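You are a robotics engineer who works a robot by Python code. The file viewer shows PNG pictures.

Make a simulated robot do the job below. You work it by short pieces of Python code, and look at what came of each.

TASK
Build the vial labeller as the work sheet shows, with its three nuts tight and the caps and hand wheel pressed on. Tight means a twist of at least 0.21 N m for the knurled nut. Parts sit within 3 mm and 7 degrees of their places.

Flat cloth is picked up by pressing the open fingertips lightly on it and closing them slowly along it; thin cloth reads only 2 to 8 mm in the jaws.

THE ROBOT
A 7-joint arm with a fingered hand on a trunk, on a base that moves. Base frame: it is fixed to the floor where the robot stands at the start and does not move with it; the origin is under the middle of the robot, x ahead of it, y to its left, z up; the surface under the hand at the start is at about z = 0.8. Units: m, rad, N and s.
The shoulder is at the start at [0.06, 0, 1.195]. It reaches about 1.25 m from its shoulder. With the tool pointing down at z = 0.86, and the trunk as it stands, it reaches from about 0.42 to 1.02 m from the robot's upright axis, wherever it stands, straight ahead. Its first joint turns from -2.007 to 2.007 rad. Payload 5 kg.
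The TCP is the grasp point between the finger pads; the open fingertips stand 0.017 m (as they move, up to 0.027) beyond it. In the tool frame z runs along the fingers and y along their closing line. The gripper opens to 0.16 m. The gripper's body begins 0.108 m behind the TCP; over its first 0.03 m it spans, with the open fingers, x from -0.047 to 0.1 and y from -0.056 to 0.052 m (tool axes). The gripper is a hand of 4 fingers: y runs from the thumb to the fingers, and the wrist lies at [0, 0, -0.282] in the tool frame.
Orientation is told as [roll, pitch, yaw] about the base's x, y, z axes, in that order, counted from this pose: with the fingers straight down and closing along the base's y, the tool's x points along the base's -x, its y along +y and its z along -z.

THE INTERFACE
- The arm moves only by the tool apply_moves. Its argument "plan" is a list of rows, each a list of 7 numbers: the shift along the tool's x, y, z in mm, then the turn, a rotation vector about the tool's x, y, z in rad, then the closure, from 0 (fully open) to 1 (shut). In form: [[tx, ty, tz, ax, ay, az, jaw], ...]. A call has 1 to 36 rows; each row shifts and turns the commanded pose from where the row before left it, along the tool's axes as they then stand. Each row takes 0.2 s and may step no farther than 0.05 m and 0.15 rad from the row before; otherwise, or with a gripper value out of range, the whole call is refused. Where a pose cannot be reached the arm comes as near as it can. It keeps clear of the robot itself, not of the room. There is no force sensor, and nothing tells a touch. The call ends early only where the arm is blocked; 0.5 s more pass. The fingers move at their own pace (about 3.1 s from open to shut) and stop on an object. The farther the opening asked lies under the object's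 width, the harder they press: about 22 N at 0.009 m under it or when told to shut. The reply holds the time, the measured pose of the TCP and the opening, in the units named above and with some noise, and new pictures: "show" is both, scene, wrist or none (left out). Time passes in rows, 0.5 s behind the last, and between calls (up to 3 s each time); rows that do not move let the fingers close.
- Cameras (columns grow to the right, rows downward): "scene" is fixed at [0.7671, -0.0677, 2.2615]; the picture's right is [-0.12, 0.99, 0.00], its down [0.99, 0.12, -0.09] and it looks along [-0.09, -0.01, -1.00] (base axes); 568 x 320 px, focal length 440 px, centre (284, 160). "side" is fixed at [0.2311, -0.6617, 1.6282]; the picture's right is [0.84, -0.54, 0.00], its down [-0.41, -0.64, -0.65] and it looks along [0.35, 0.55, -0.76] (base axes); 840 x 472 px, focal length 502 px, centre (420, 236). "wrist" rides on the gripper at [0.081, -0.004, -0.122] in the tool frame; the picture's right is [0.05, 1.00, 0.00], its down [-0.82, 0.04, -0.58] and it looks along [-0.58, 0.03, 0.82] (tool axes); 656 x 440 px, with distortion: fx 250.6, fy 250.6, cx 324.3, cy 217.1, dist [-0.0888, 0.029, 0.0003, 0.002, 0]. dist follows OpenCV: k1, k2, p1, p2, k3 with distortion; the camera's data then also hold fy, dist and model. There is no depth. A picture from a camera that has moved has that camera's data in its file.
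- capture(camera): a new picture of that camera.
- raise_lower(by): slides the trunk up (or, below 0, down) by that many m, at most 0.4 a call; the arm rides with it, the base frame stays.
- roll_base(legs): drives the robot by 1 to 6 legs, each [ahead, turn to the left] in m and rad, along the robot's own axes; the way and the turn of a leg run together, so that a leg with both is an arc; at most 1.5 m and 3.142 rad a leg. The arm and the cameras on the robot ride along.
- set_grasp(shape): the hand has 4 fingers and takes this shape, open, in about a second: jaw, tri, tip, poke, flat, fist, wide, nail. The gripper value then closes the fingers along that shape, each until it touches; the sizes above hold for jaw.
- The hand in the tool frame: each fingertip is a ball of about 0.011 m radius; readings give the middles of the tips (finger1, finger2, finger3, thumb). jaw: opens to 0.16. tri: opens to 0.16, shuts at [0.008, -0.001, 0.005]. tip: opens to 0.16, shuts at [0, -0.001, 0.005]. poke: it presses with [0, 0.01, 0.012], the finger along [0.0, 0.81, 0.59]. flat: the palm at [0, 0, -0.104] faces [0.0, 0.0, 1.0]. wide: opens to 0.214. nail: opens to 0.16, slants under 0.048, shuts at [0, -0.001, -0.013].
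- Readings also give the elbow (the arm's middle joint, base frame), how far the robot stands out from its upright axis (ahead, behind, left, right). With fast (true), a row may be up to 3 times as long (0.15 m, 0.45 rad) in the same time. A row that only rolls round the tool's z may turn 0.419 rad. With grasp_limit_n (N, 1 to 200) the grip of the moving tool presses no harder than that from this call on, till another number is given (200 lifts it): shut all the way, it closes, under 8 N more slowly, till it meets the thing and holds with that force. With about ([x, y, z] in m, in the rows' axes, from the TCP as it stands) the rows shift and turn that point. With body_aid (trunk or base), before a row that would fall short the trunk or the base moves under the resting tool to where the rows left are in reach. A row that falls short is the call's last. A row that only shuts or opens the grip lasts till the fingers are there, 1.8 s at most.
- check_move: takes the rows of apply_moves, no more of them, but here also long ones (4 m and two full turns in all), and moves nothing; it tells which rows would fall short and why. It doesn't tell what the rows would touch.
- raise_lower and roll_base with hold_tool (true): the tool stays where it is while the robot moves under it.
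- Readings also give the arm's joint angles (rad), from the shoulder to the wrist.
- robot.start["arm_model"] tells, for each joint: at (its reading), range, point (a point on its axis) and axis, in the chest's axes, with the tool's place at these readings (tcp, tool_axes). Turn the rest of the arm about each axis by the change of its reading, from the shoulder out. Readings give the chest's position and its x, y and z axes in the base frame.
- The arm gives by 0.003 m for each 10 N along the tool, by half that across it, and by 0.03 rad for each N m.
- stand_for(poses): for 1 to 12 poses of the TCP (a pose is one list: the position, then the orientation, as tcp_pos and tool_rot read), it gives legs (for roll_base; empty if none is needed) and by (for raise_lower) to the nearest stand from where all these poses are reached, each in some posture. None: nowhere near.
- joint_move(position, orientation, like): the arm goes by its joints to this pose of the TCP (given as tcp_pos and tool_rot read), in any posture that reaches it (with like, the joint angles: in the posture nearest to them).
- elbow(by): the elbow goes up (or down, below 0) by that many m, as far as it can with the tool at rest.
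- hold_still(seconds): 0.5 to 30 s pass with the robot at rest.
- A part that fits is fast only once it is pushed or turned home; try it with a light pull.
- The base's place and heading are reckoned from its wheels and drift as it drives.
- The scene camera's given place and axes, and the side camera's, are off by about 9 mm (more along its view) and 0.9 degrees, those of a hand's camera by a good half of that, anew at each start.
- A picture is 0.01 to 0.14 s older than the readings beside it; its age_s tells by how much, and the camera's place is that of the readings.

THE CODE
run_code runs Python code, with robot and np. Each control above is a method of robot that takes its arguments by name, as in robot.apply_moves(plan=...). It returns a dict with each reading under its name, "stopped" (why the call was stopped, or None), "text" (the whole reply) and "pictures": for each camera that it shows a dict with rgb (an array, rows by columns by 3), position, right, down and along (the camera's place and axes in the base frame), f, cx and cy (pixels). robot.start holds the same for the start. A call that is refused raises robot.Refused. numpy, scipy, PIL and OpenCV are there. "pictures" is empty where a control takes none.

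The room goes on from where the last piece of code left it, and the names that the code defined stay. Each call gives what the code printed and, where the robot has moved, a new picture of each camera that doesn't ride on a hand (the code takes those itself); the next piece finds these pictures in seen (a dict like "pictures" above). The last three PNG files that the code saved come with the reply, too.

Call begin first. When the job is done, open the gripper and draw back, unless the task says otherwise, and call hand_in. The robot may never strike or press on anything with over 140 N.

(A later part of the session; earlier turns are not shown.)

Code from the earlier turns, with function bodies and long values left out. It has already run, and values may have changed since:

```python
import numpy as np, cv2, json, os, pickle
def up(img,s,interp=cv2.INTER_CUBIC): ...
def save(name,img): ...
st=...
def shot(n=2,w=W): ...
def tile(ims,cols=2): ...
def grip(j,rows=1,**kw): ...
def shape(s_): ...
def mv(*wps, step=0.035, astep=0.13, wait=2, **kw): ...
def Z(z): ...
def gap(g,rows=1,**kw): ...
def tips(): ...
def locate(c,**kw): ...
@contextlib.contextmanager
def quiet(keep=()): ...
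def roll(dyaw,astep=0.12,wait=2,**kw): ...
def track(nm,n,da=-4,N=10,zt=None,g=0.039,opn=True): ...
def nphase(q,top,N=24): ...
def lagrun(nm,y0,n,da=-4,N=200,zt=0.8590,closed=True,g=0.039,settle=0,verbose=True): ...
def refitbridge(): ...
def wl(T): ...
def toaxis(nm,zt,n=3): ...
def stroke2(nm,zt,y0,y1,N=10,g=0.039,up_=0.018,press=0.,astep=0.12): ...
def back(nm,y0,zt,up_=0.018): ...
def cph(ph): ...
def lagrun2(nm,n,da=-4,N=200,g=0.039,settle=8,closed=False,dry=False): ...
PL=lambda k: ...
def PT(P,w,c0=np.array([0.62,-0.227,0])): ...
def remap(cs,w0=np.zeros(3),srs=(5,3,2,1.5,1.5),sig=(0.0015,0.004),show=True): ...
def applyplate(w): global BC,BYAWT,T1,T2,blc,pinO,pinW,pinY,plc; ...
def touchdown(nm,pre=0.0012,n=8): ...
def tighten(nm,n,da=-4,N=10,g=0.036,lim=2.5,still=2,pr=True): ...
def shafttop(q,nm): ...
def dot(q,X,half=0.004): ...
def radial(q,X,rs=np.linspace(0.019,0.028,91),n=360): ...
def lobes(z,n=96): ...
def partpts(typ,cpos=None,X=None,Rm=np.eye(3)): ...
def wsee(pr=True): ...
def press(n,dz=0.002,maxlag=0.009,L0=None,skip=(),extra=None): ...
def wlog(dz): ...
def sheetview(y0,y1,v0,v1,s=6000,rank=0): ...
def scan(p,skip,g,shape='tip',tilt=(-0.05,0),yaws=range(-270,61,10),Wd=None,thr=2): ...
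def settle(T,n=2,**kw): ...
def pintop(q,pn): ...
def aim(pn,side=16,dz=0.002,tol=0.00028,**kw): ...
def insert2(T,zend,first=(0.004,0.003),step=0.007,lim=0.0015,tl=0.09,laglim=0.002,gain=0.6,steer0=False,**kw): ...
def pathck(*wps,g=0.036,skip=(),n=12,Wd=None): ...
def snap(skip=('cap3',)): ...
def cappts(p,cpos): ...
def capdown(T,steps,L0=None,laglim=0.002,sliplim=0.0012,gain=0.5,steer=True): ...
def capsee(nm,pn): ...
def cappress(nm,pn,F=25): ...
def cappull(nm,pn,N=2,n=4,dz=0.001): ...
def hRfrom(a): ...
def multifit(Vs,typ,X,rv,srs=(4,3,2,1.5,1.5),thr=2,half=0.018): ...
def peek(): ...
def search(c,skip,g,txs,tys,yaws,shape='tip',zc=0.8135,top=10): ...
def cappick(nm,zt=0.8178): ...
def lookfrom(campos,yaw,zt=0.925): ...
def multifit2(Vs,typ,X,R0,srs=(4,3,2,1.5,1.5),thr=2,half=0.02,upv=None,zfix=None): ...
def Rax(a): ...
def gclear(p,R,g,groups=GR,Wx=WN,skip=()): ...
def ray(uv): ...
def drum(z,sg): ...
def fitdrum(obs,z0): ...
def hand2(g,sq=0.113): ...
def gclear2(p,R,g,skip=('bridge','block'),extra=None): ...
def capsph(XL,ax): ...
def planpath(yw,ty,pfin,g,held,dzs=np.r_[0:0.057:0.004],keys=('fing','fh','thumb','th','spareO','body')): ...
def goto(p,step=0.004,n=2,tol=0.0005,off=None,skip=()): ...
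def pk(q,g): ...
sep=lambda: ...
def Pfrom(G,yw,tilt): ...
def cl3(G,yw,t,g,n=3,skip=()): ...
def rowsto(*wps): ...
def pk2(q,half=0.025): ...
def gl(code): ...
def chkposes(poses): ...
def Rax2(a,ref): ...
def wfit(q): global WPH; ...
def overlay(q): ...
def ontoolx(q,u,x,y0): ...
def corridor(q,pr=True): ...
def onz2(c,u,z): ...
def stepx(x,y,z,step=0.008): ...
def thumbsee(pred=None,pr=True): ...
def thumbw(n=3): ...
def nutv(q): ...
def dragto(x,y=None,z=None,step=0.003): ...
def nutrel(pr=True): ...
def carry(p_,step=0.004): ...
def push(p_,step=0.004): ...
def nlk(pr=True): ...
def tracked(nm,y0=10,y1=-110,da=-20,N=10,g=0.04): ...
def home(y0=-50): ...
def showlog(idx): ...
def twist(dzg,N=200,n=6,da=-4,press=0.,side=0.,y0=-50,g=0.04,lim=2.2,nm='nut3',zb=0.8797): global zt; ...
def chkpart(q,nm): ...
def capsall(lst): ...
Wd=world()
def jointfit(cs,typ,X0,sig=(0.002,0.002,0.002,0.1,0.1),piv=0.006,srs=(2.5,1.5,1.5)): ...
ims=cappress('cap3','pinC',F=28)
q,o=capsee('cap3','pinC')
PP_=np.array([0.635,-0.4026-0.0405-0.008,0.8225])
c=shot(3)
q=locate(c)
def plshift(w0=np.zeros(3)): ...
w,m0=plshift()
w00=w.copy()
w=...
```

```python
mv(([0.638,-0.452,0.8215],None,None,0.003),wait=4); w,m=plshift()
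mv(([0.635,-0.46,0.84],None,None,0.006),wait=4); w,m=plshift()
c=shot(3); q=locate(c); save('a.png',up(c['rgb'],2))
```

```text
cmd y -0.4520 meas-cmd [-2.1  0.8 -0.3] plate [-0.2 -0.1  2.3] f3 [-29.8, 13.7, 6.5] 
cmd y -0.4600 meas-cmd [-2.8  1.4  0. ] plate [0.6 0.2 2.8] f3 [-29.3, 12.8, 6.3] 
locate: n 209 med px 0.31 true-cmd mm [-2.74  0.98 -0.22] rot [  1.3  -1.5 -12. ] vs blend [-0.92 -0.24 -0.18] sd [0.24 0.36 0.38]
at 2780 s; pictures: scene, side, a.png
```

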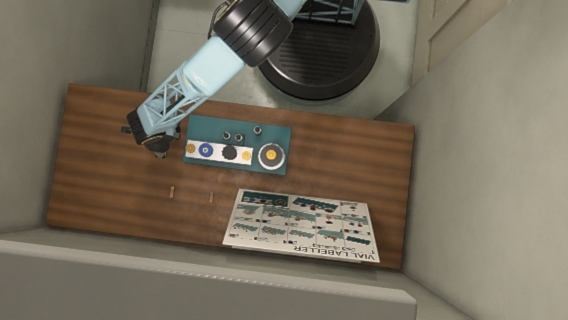

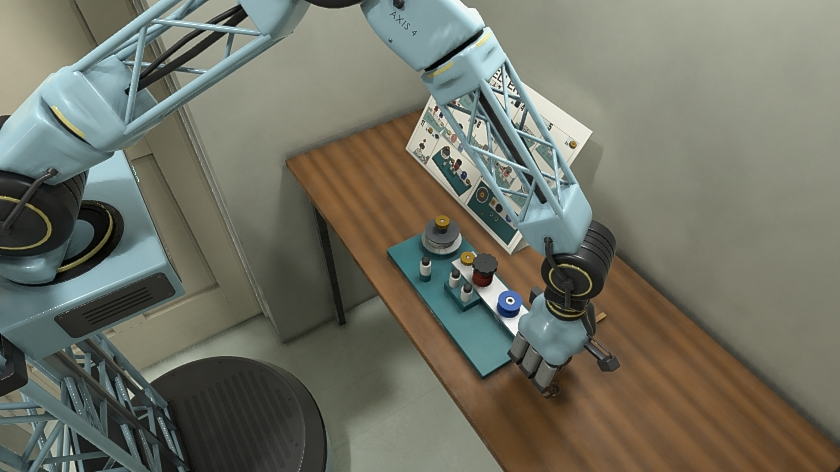

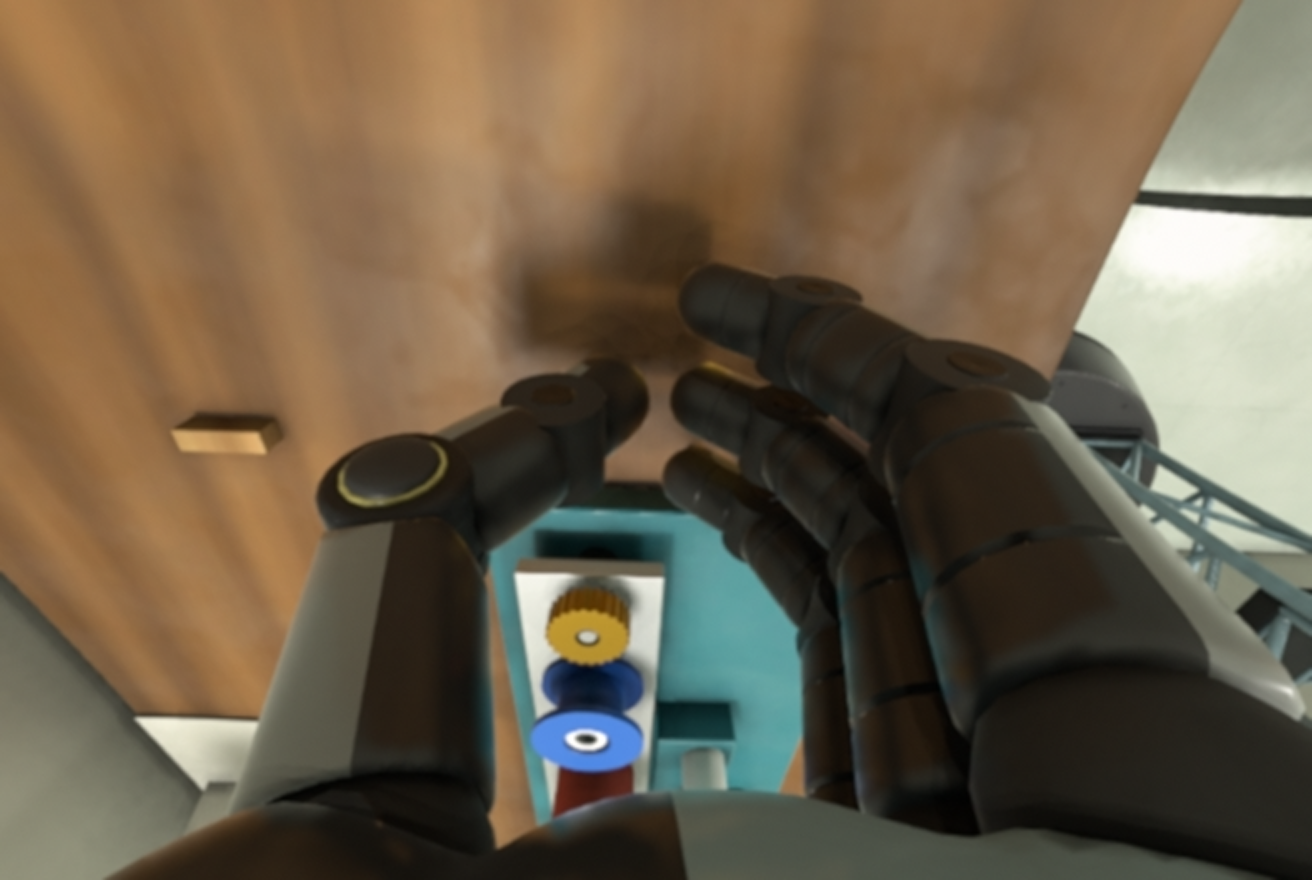

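```python
mv(([0.63,-0.48,0.88],None,None,0.012),([0.60,-0.52,1.0],-200,(0,0)),([0.58,-0.55,1.08],-120),wait=2)
grip(0.0,3,grasp_limit_n=200); mv(wait=5); print(st.r['finger_gap'],st.r['tcp_pos'],st.r['stopped'])
now={k:robot.capture(camera=k)['pictures'][k]['rgb'] for k in ('scene','side')}
first={}
for k in ('scene','side'):
    p=robot.start.get('pictures',{}).get(k)
    if p is None: p=next(c for c in st.shots if c.get('cam')==k)
    first[k]=p['rgb']
save('a.png',np.vstack([up(first['scene'][70:290,30:430],3),up(now['scene'][70:290,30:430],3)]))
save('b.png',up(now['side'][190:390,370:630],5))
```

```text
0.1594 [0.5764, -0.5483, 1.081] None
at 2790 s; pictures: scene, side, a.png, b.png
```

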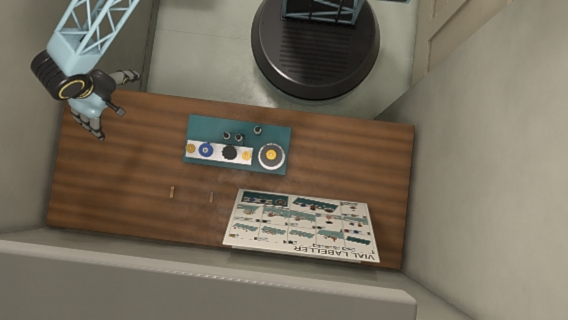

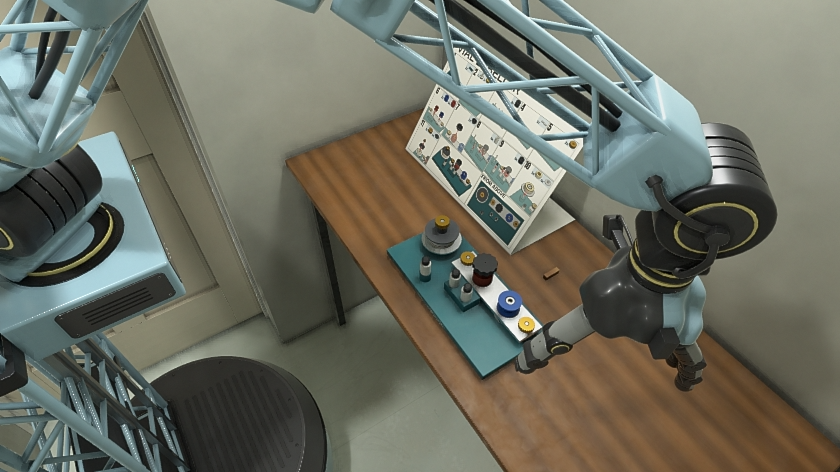

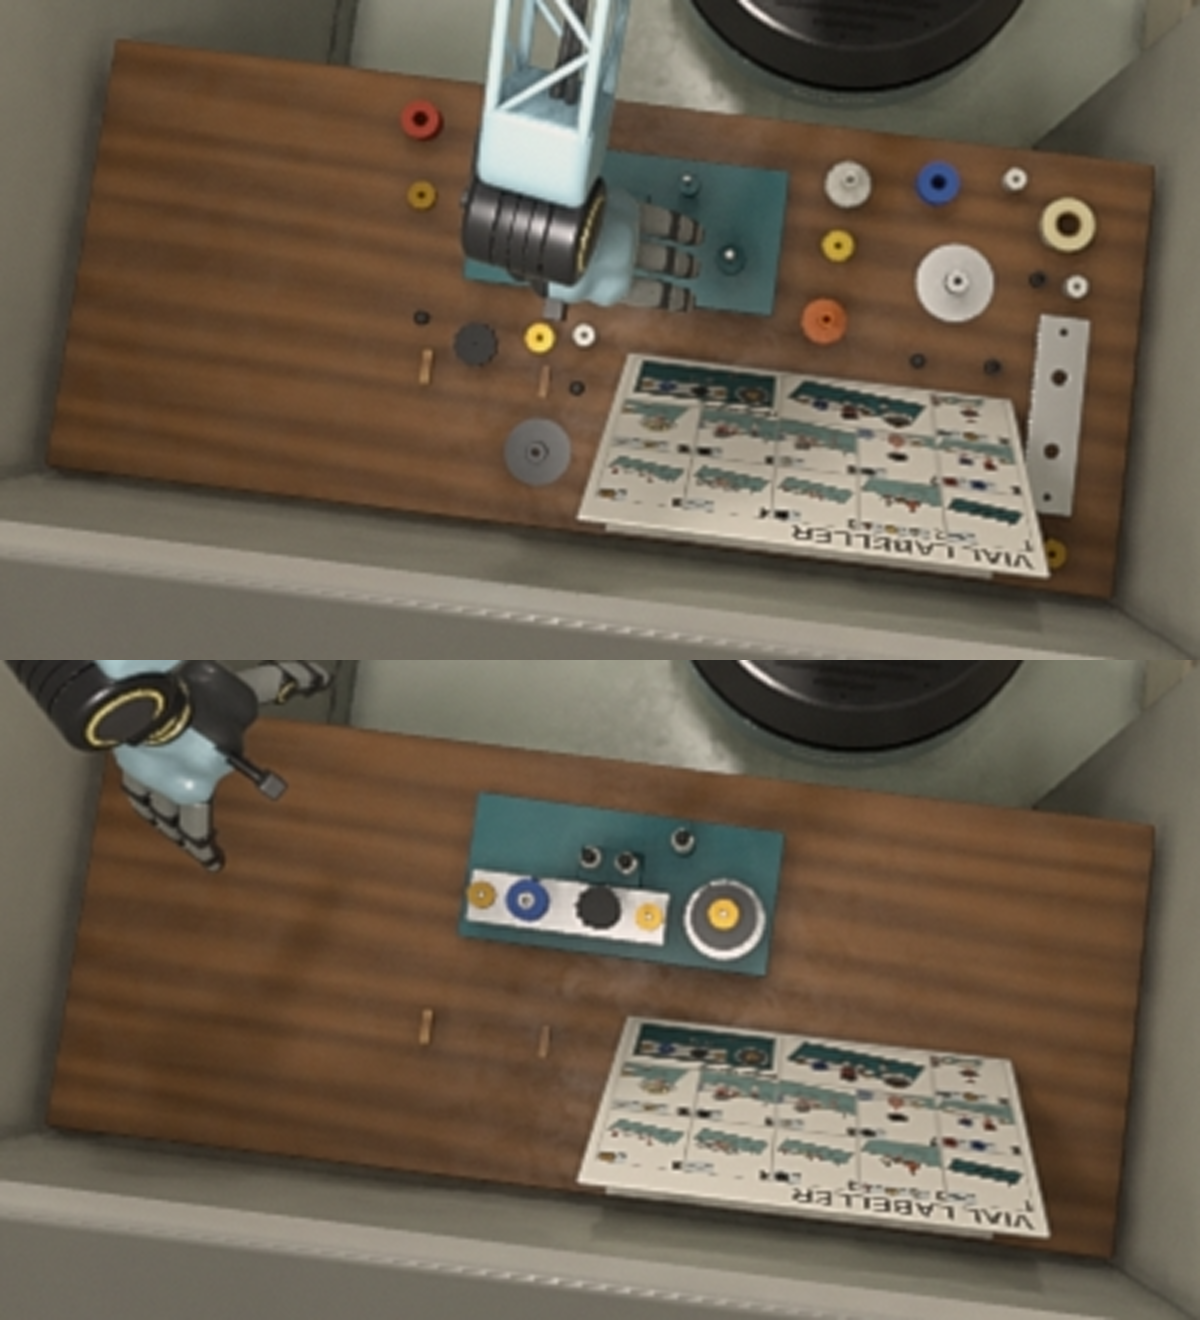

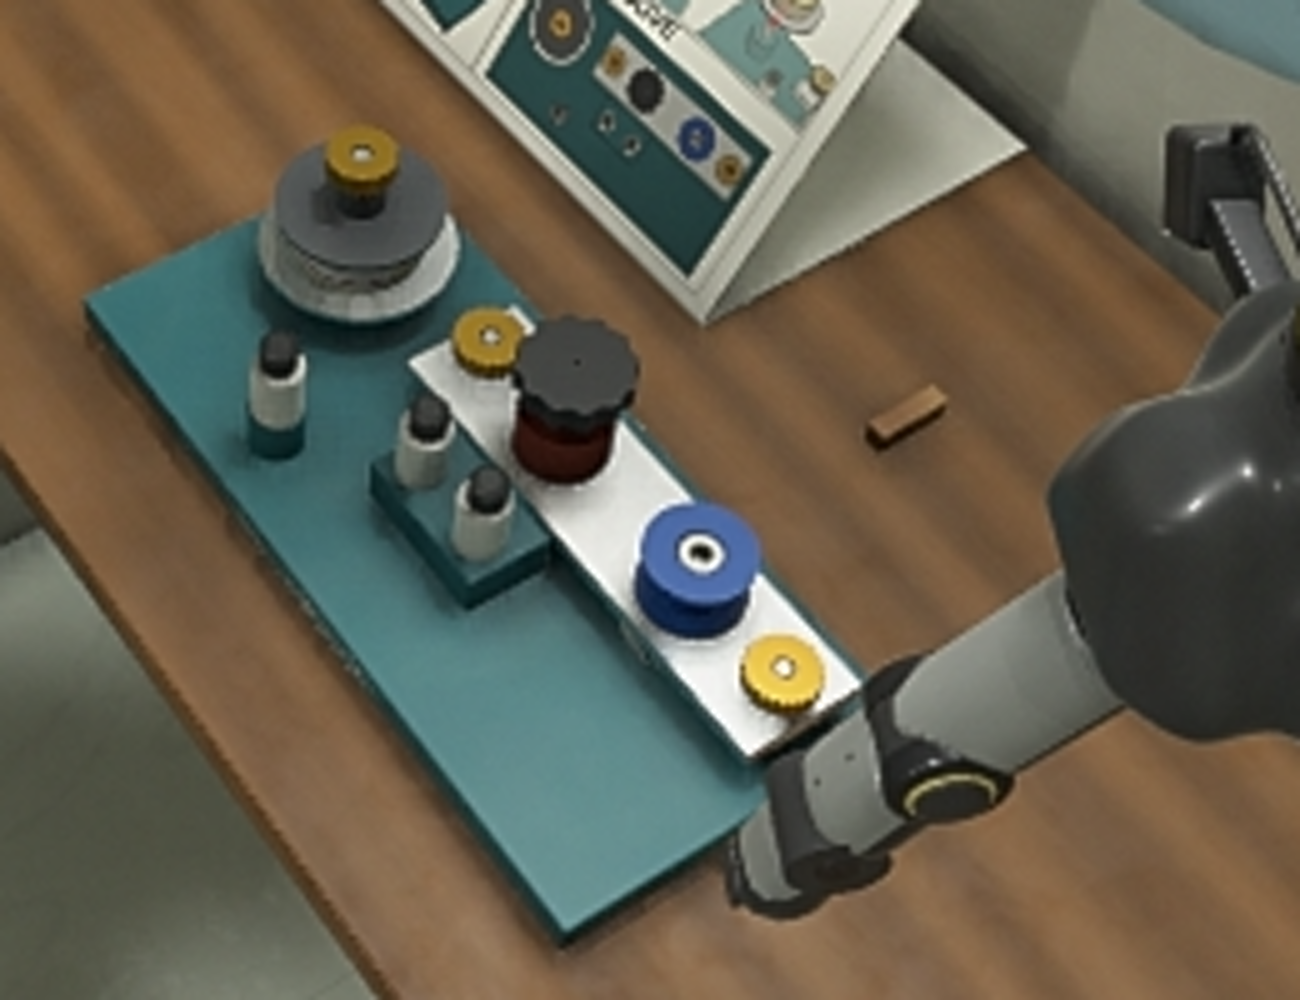

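Request:
hand_in()

```text
Handed in.
```

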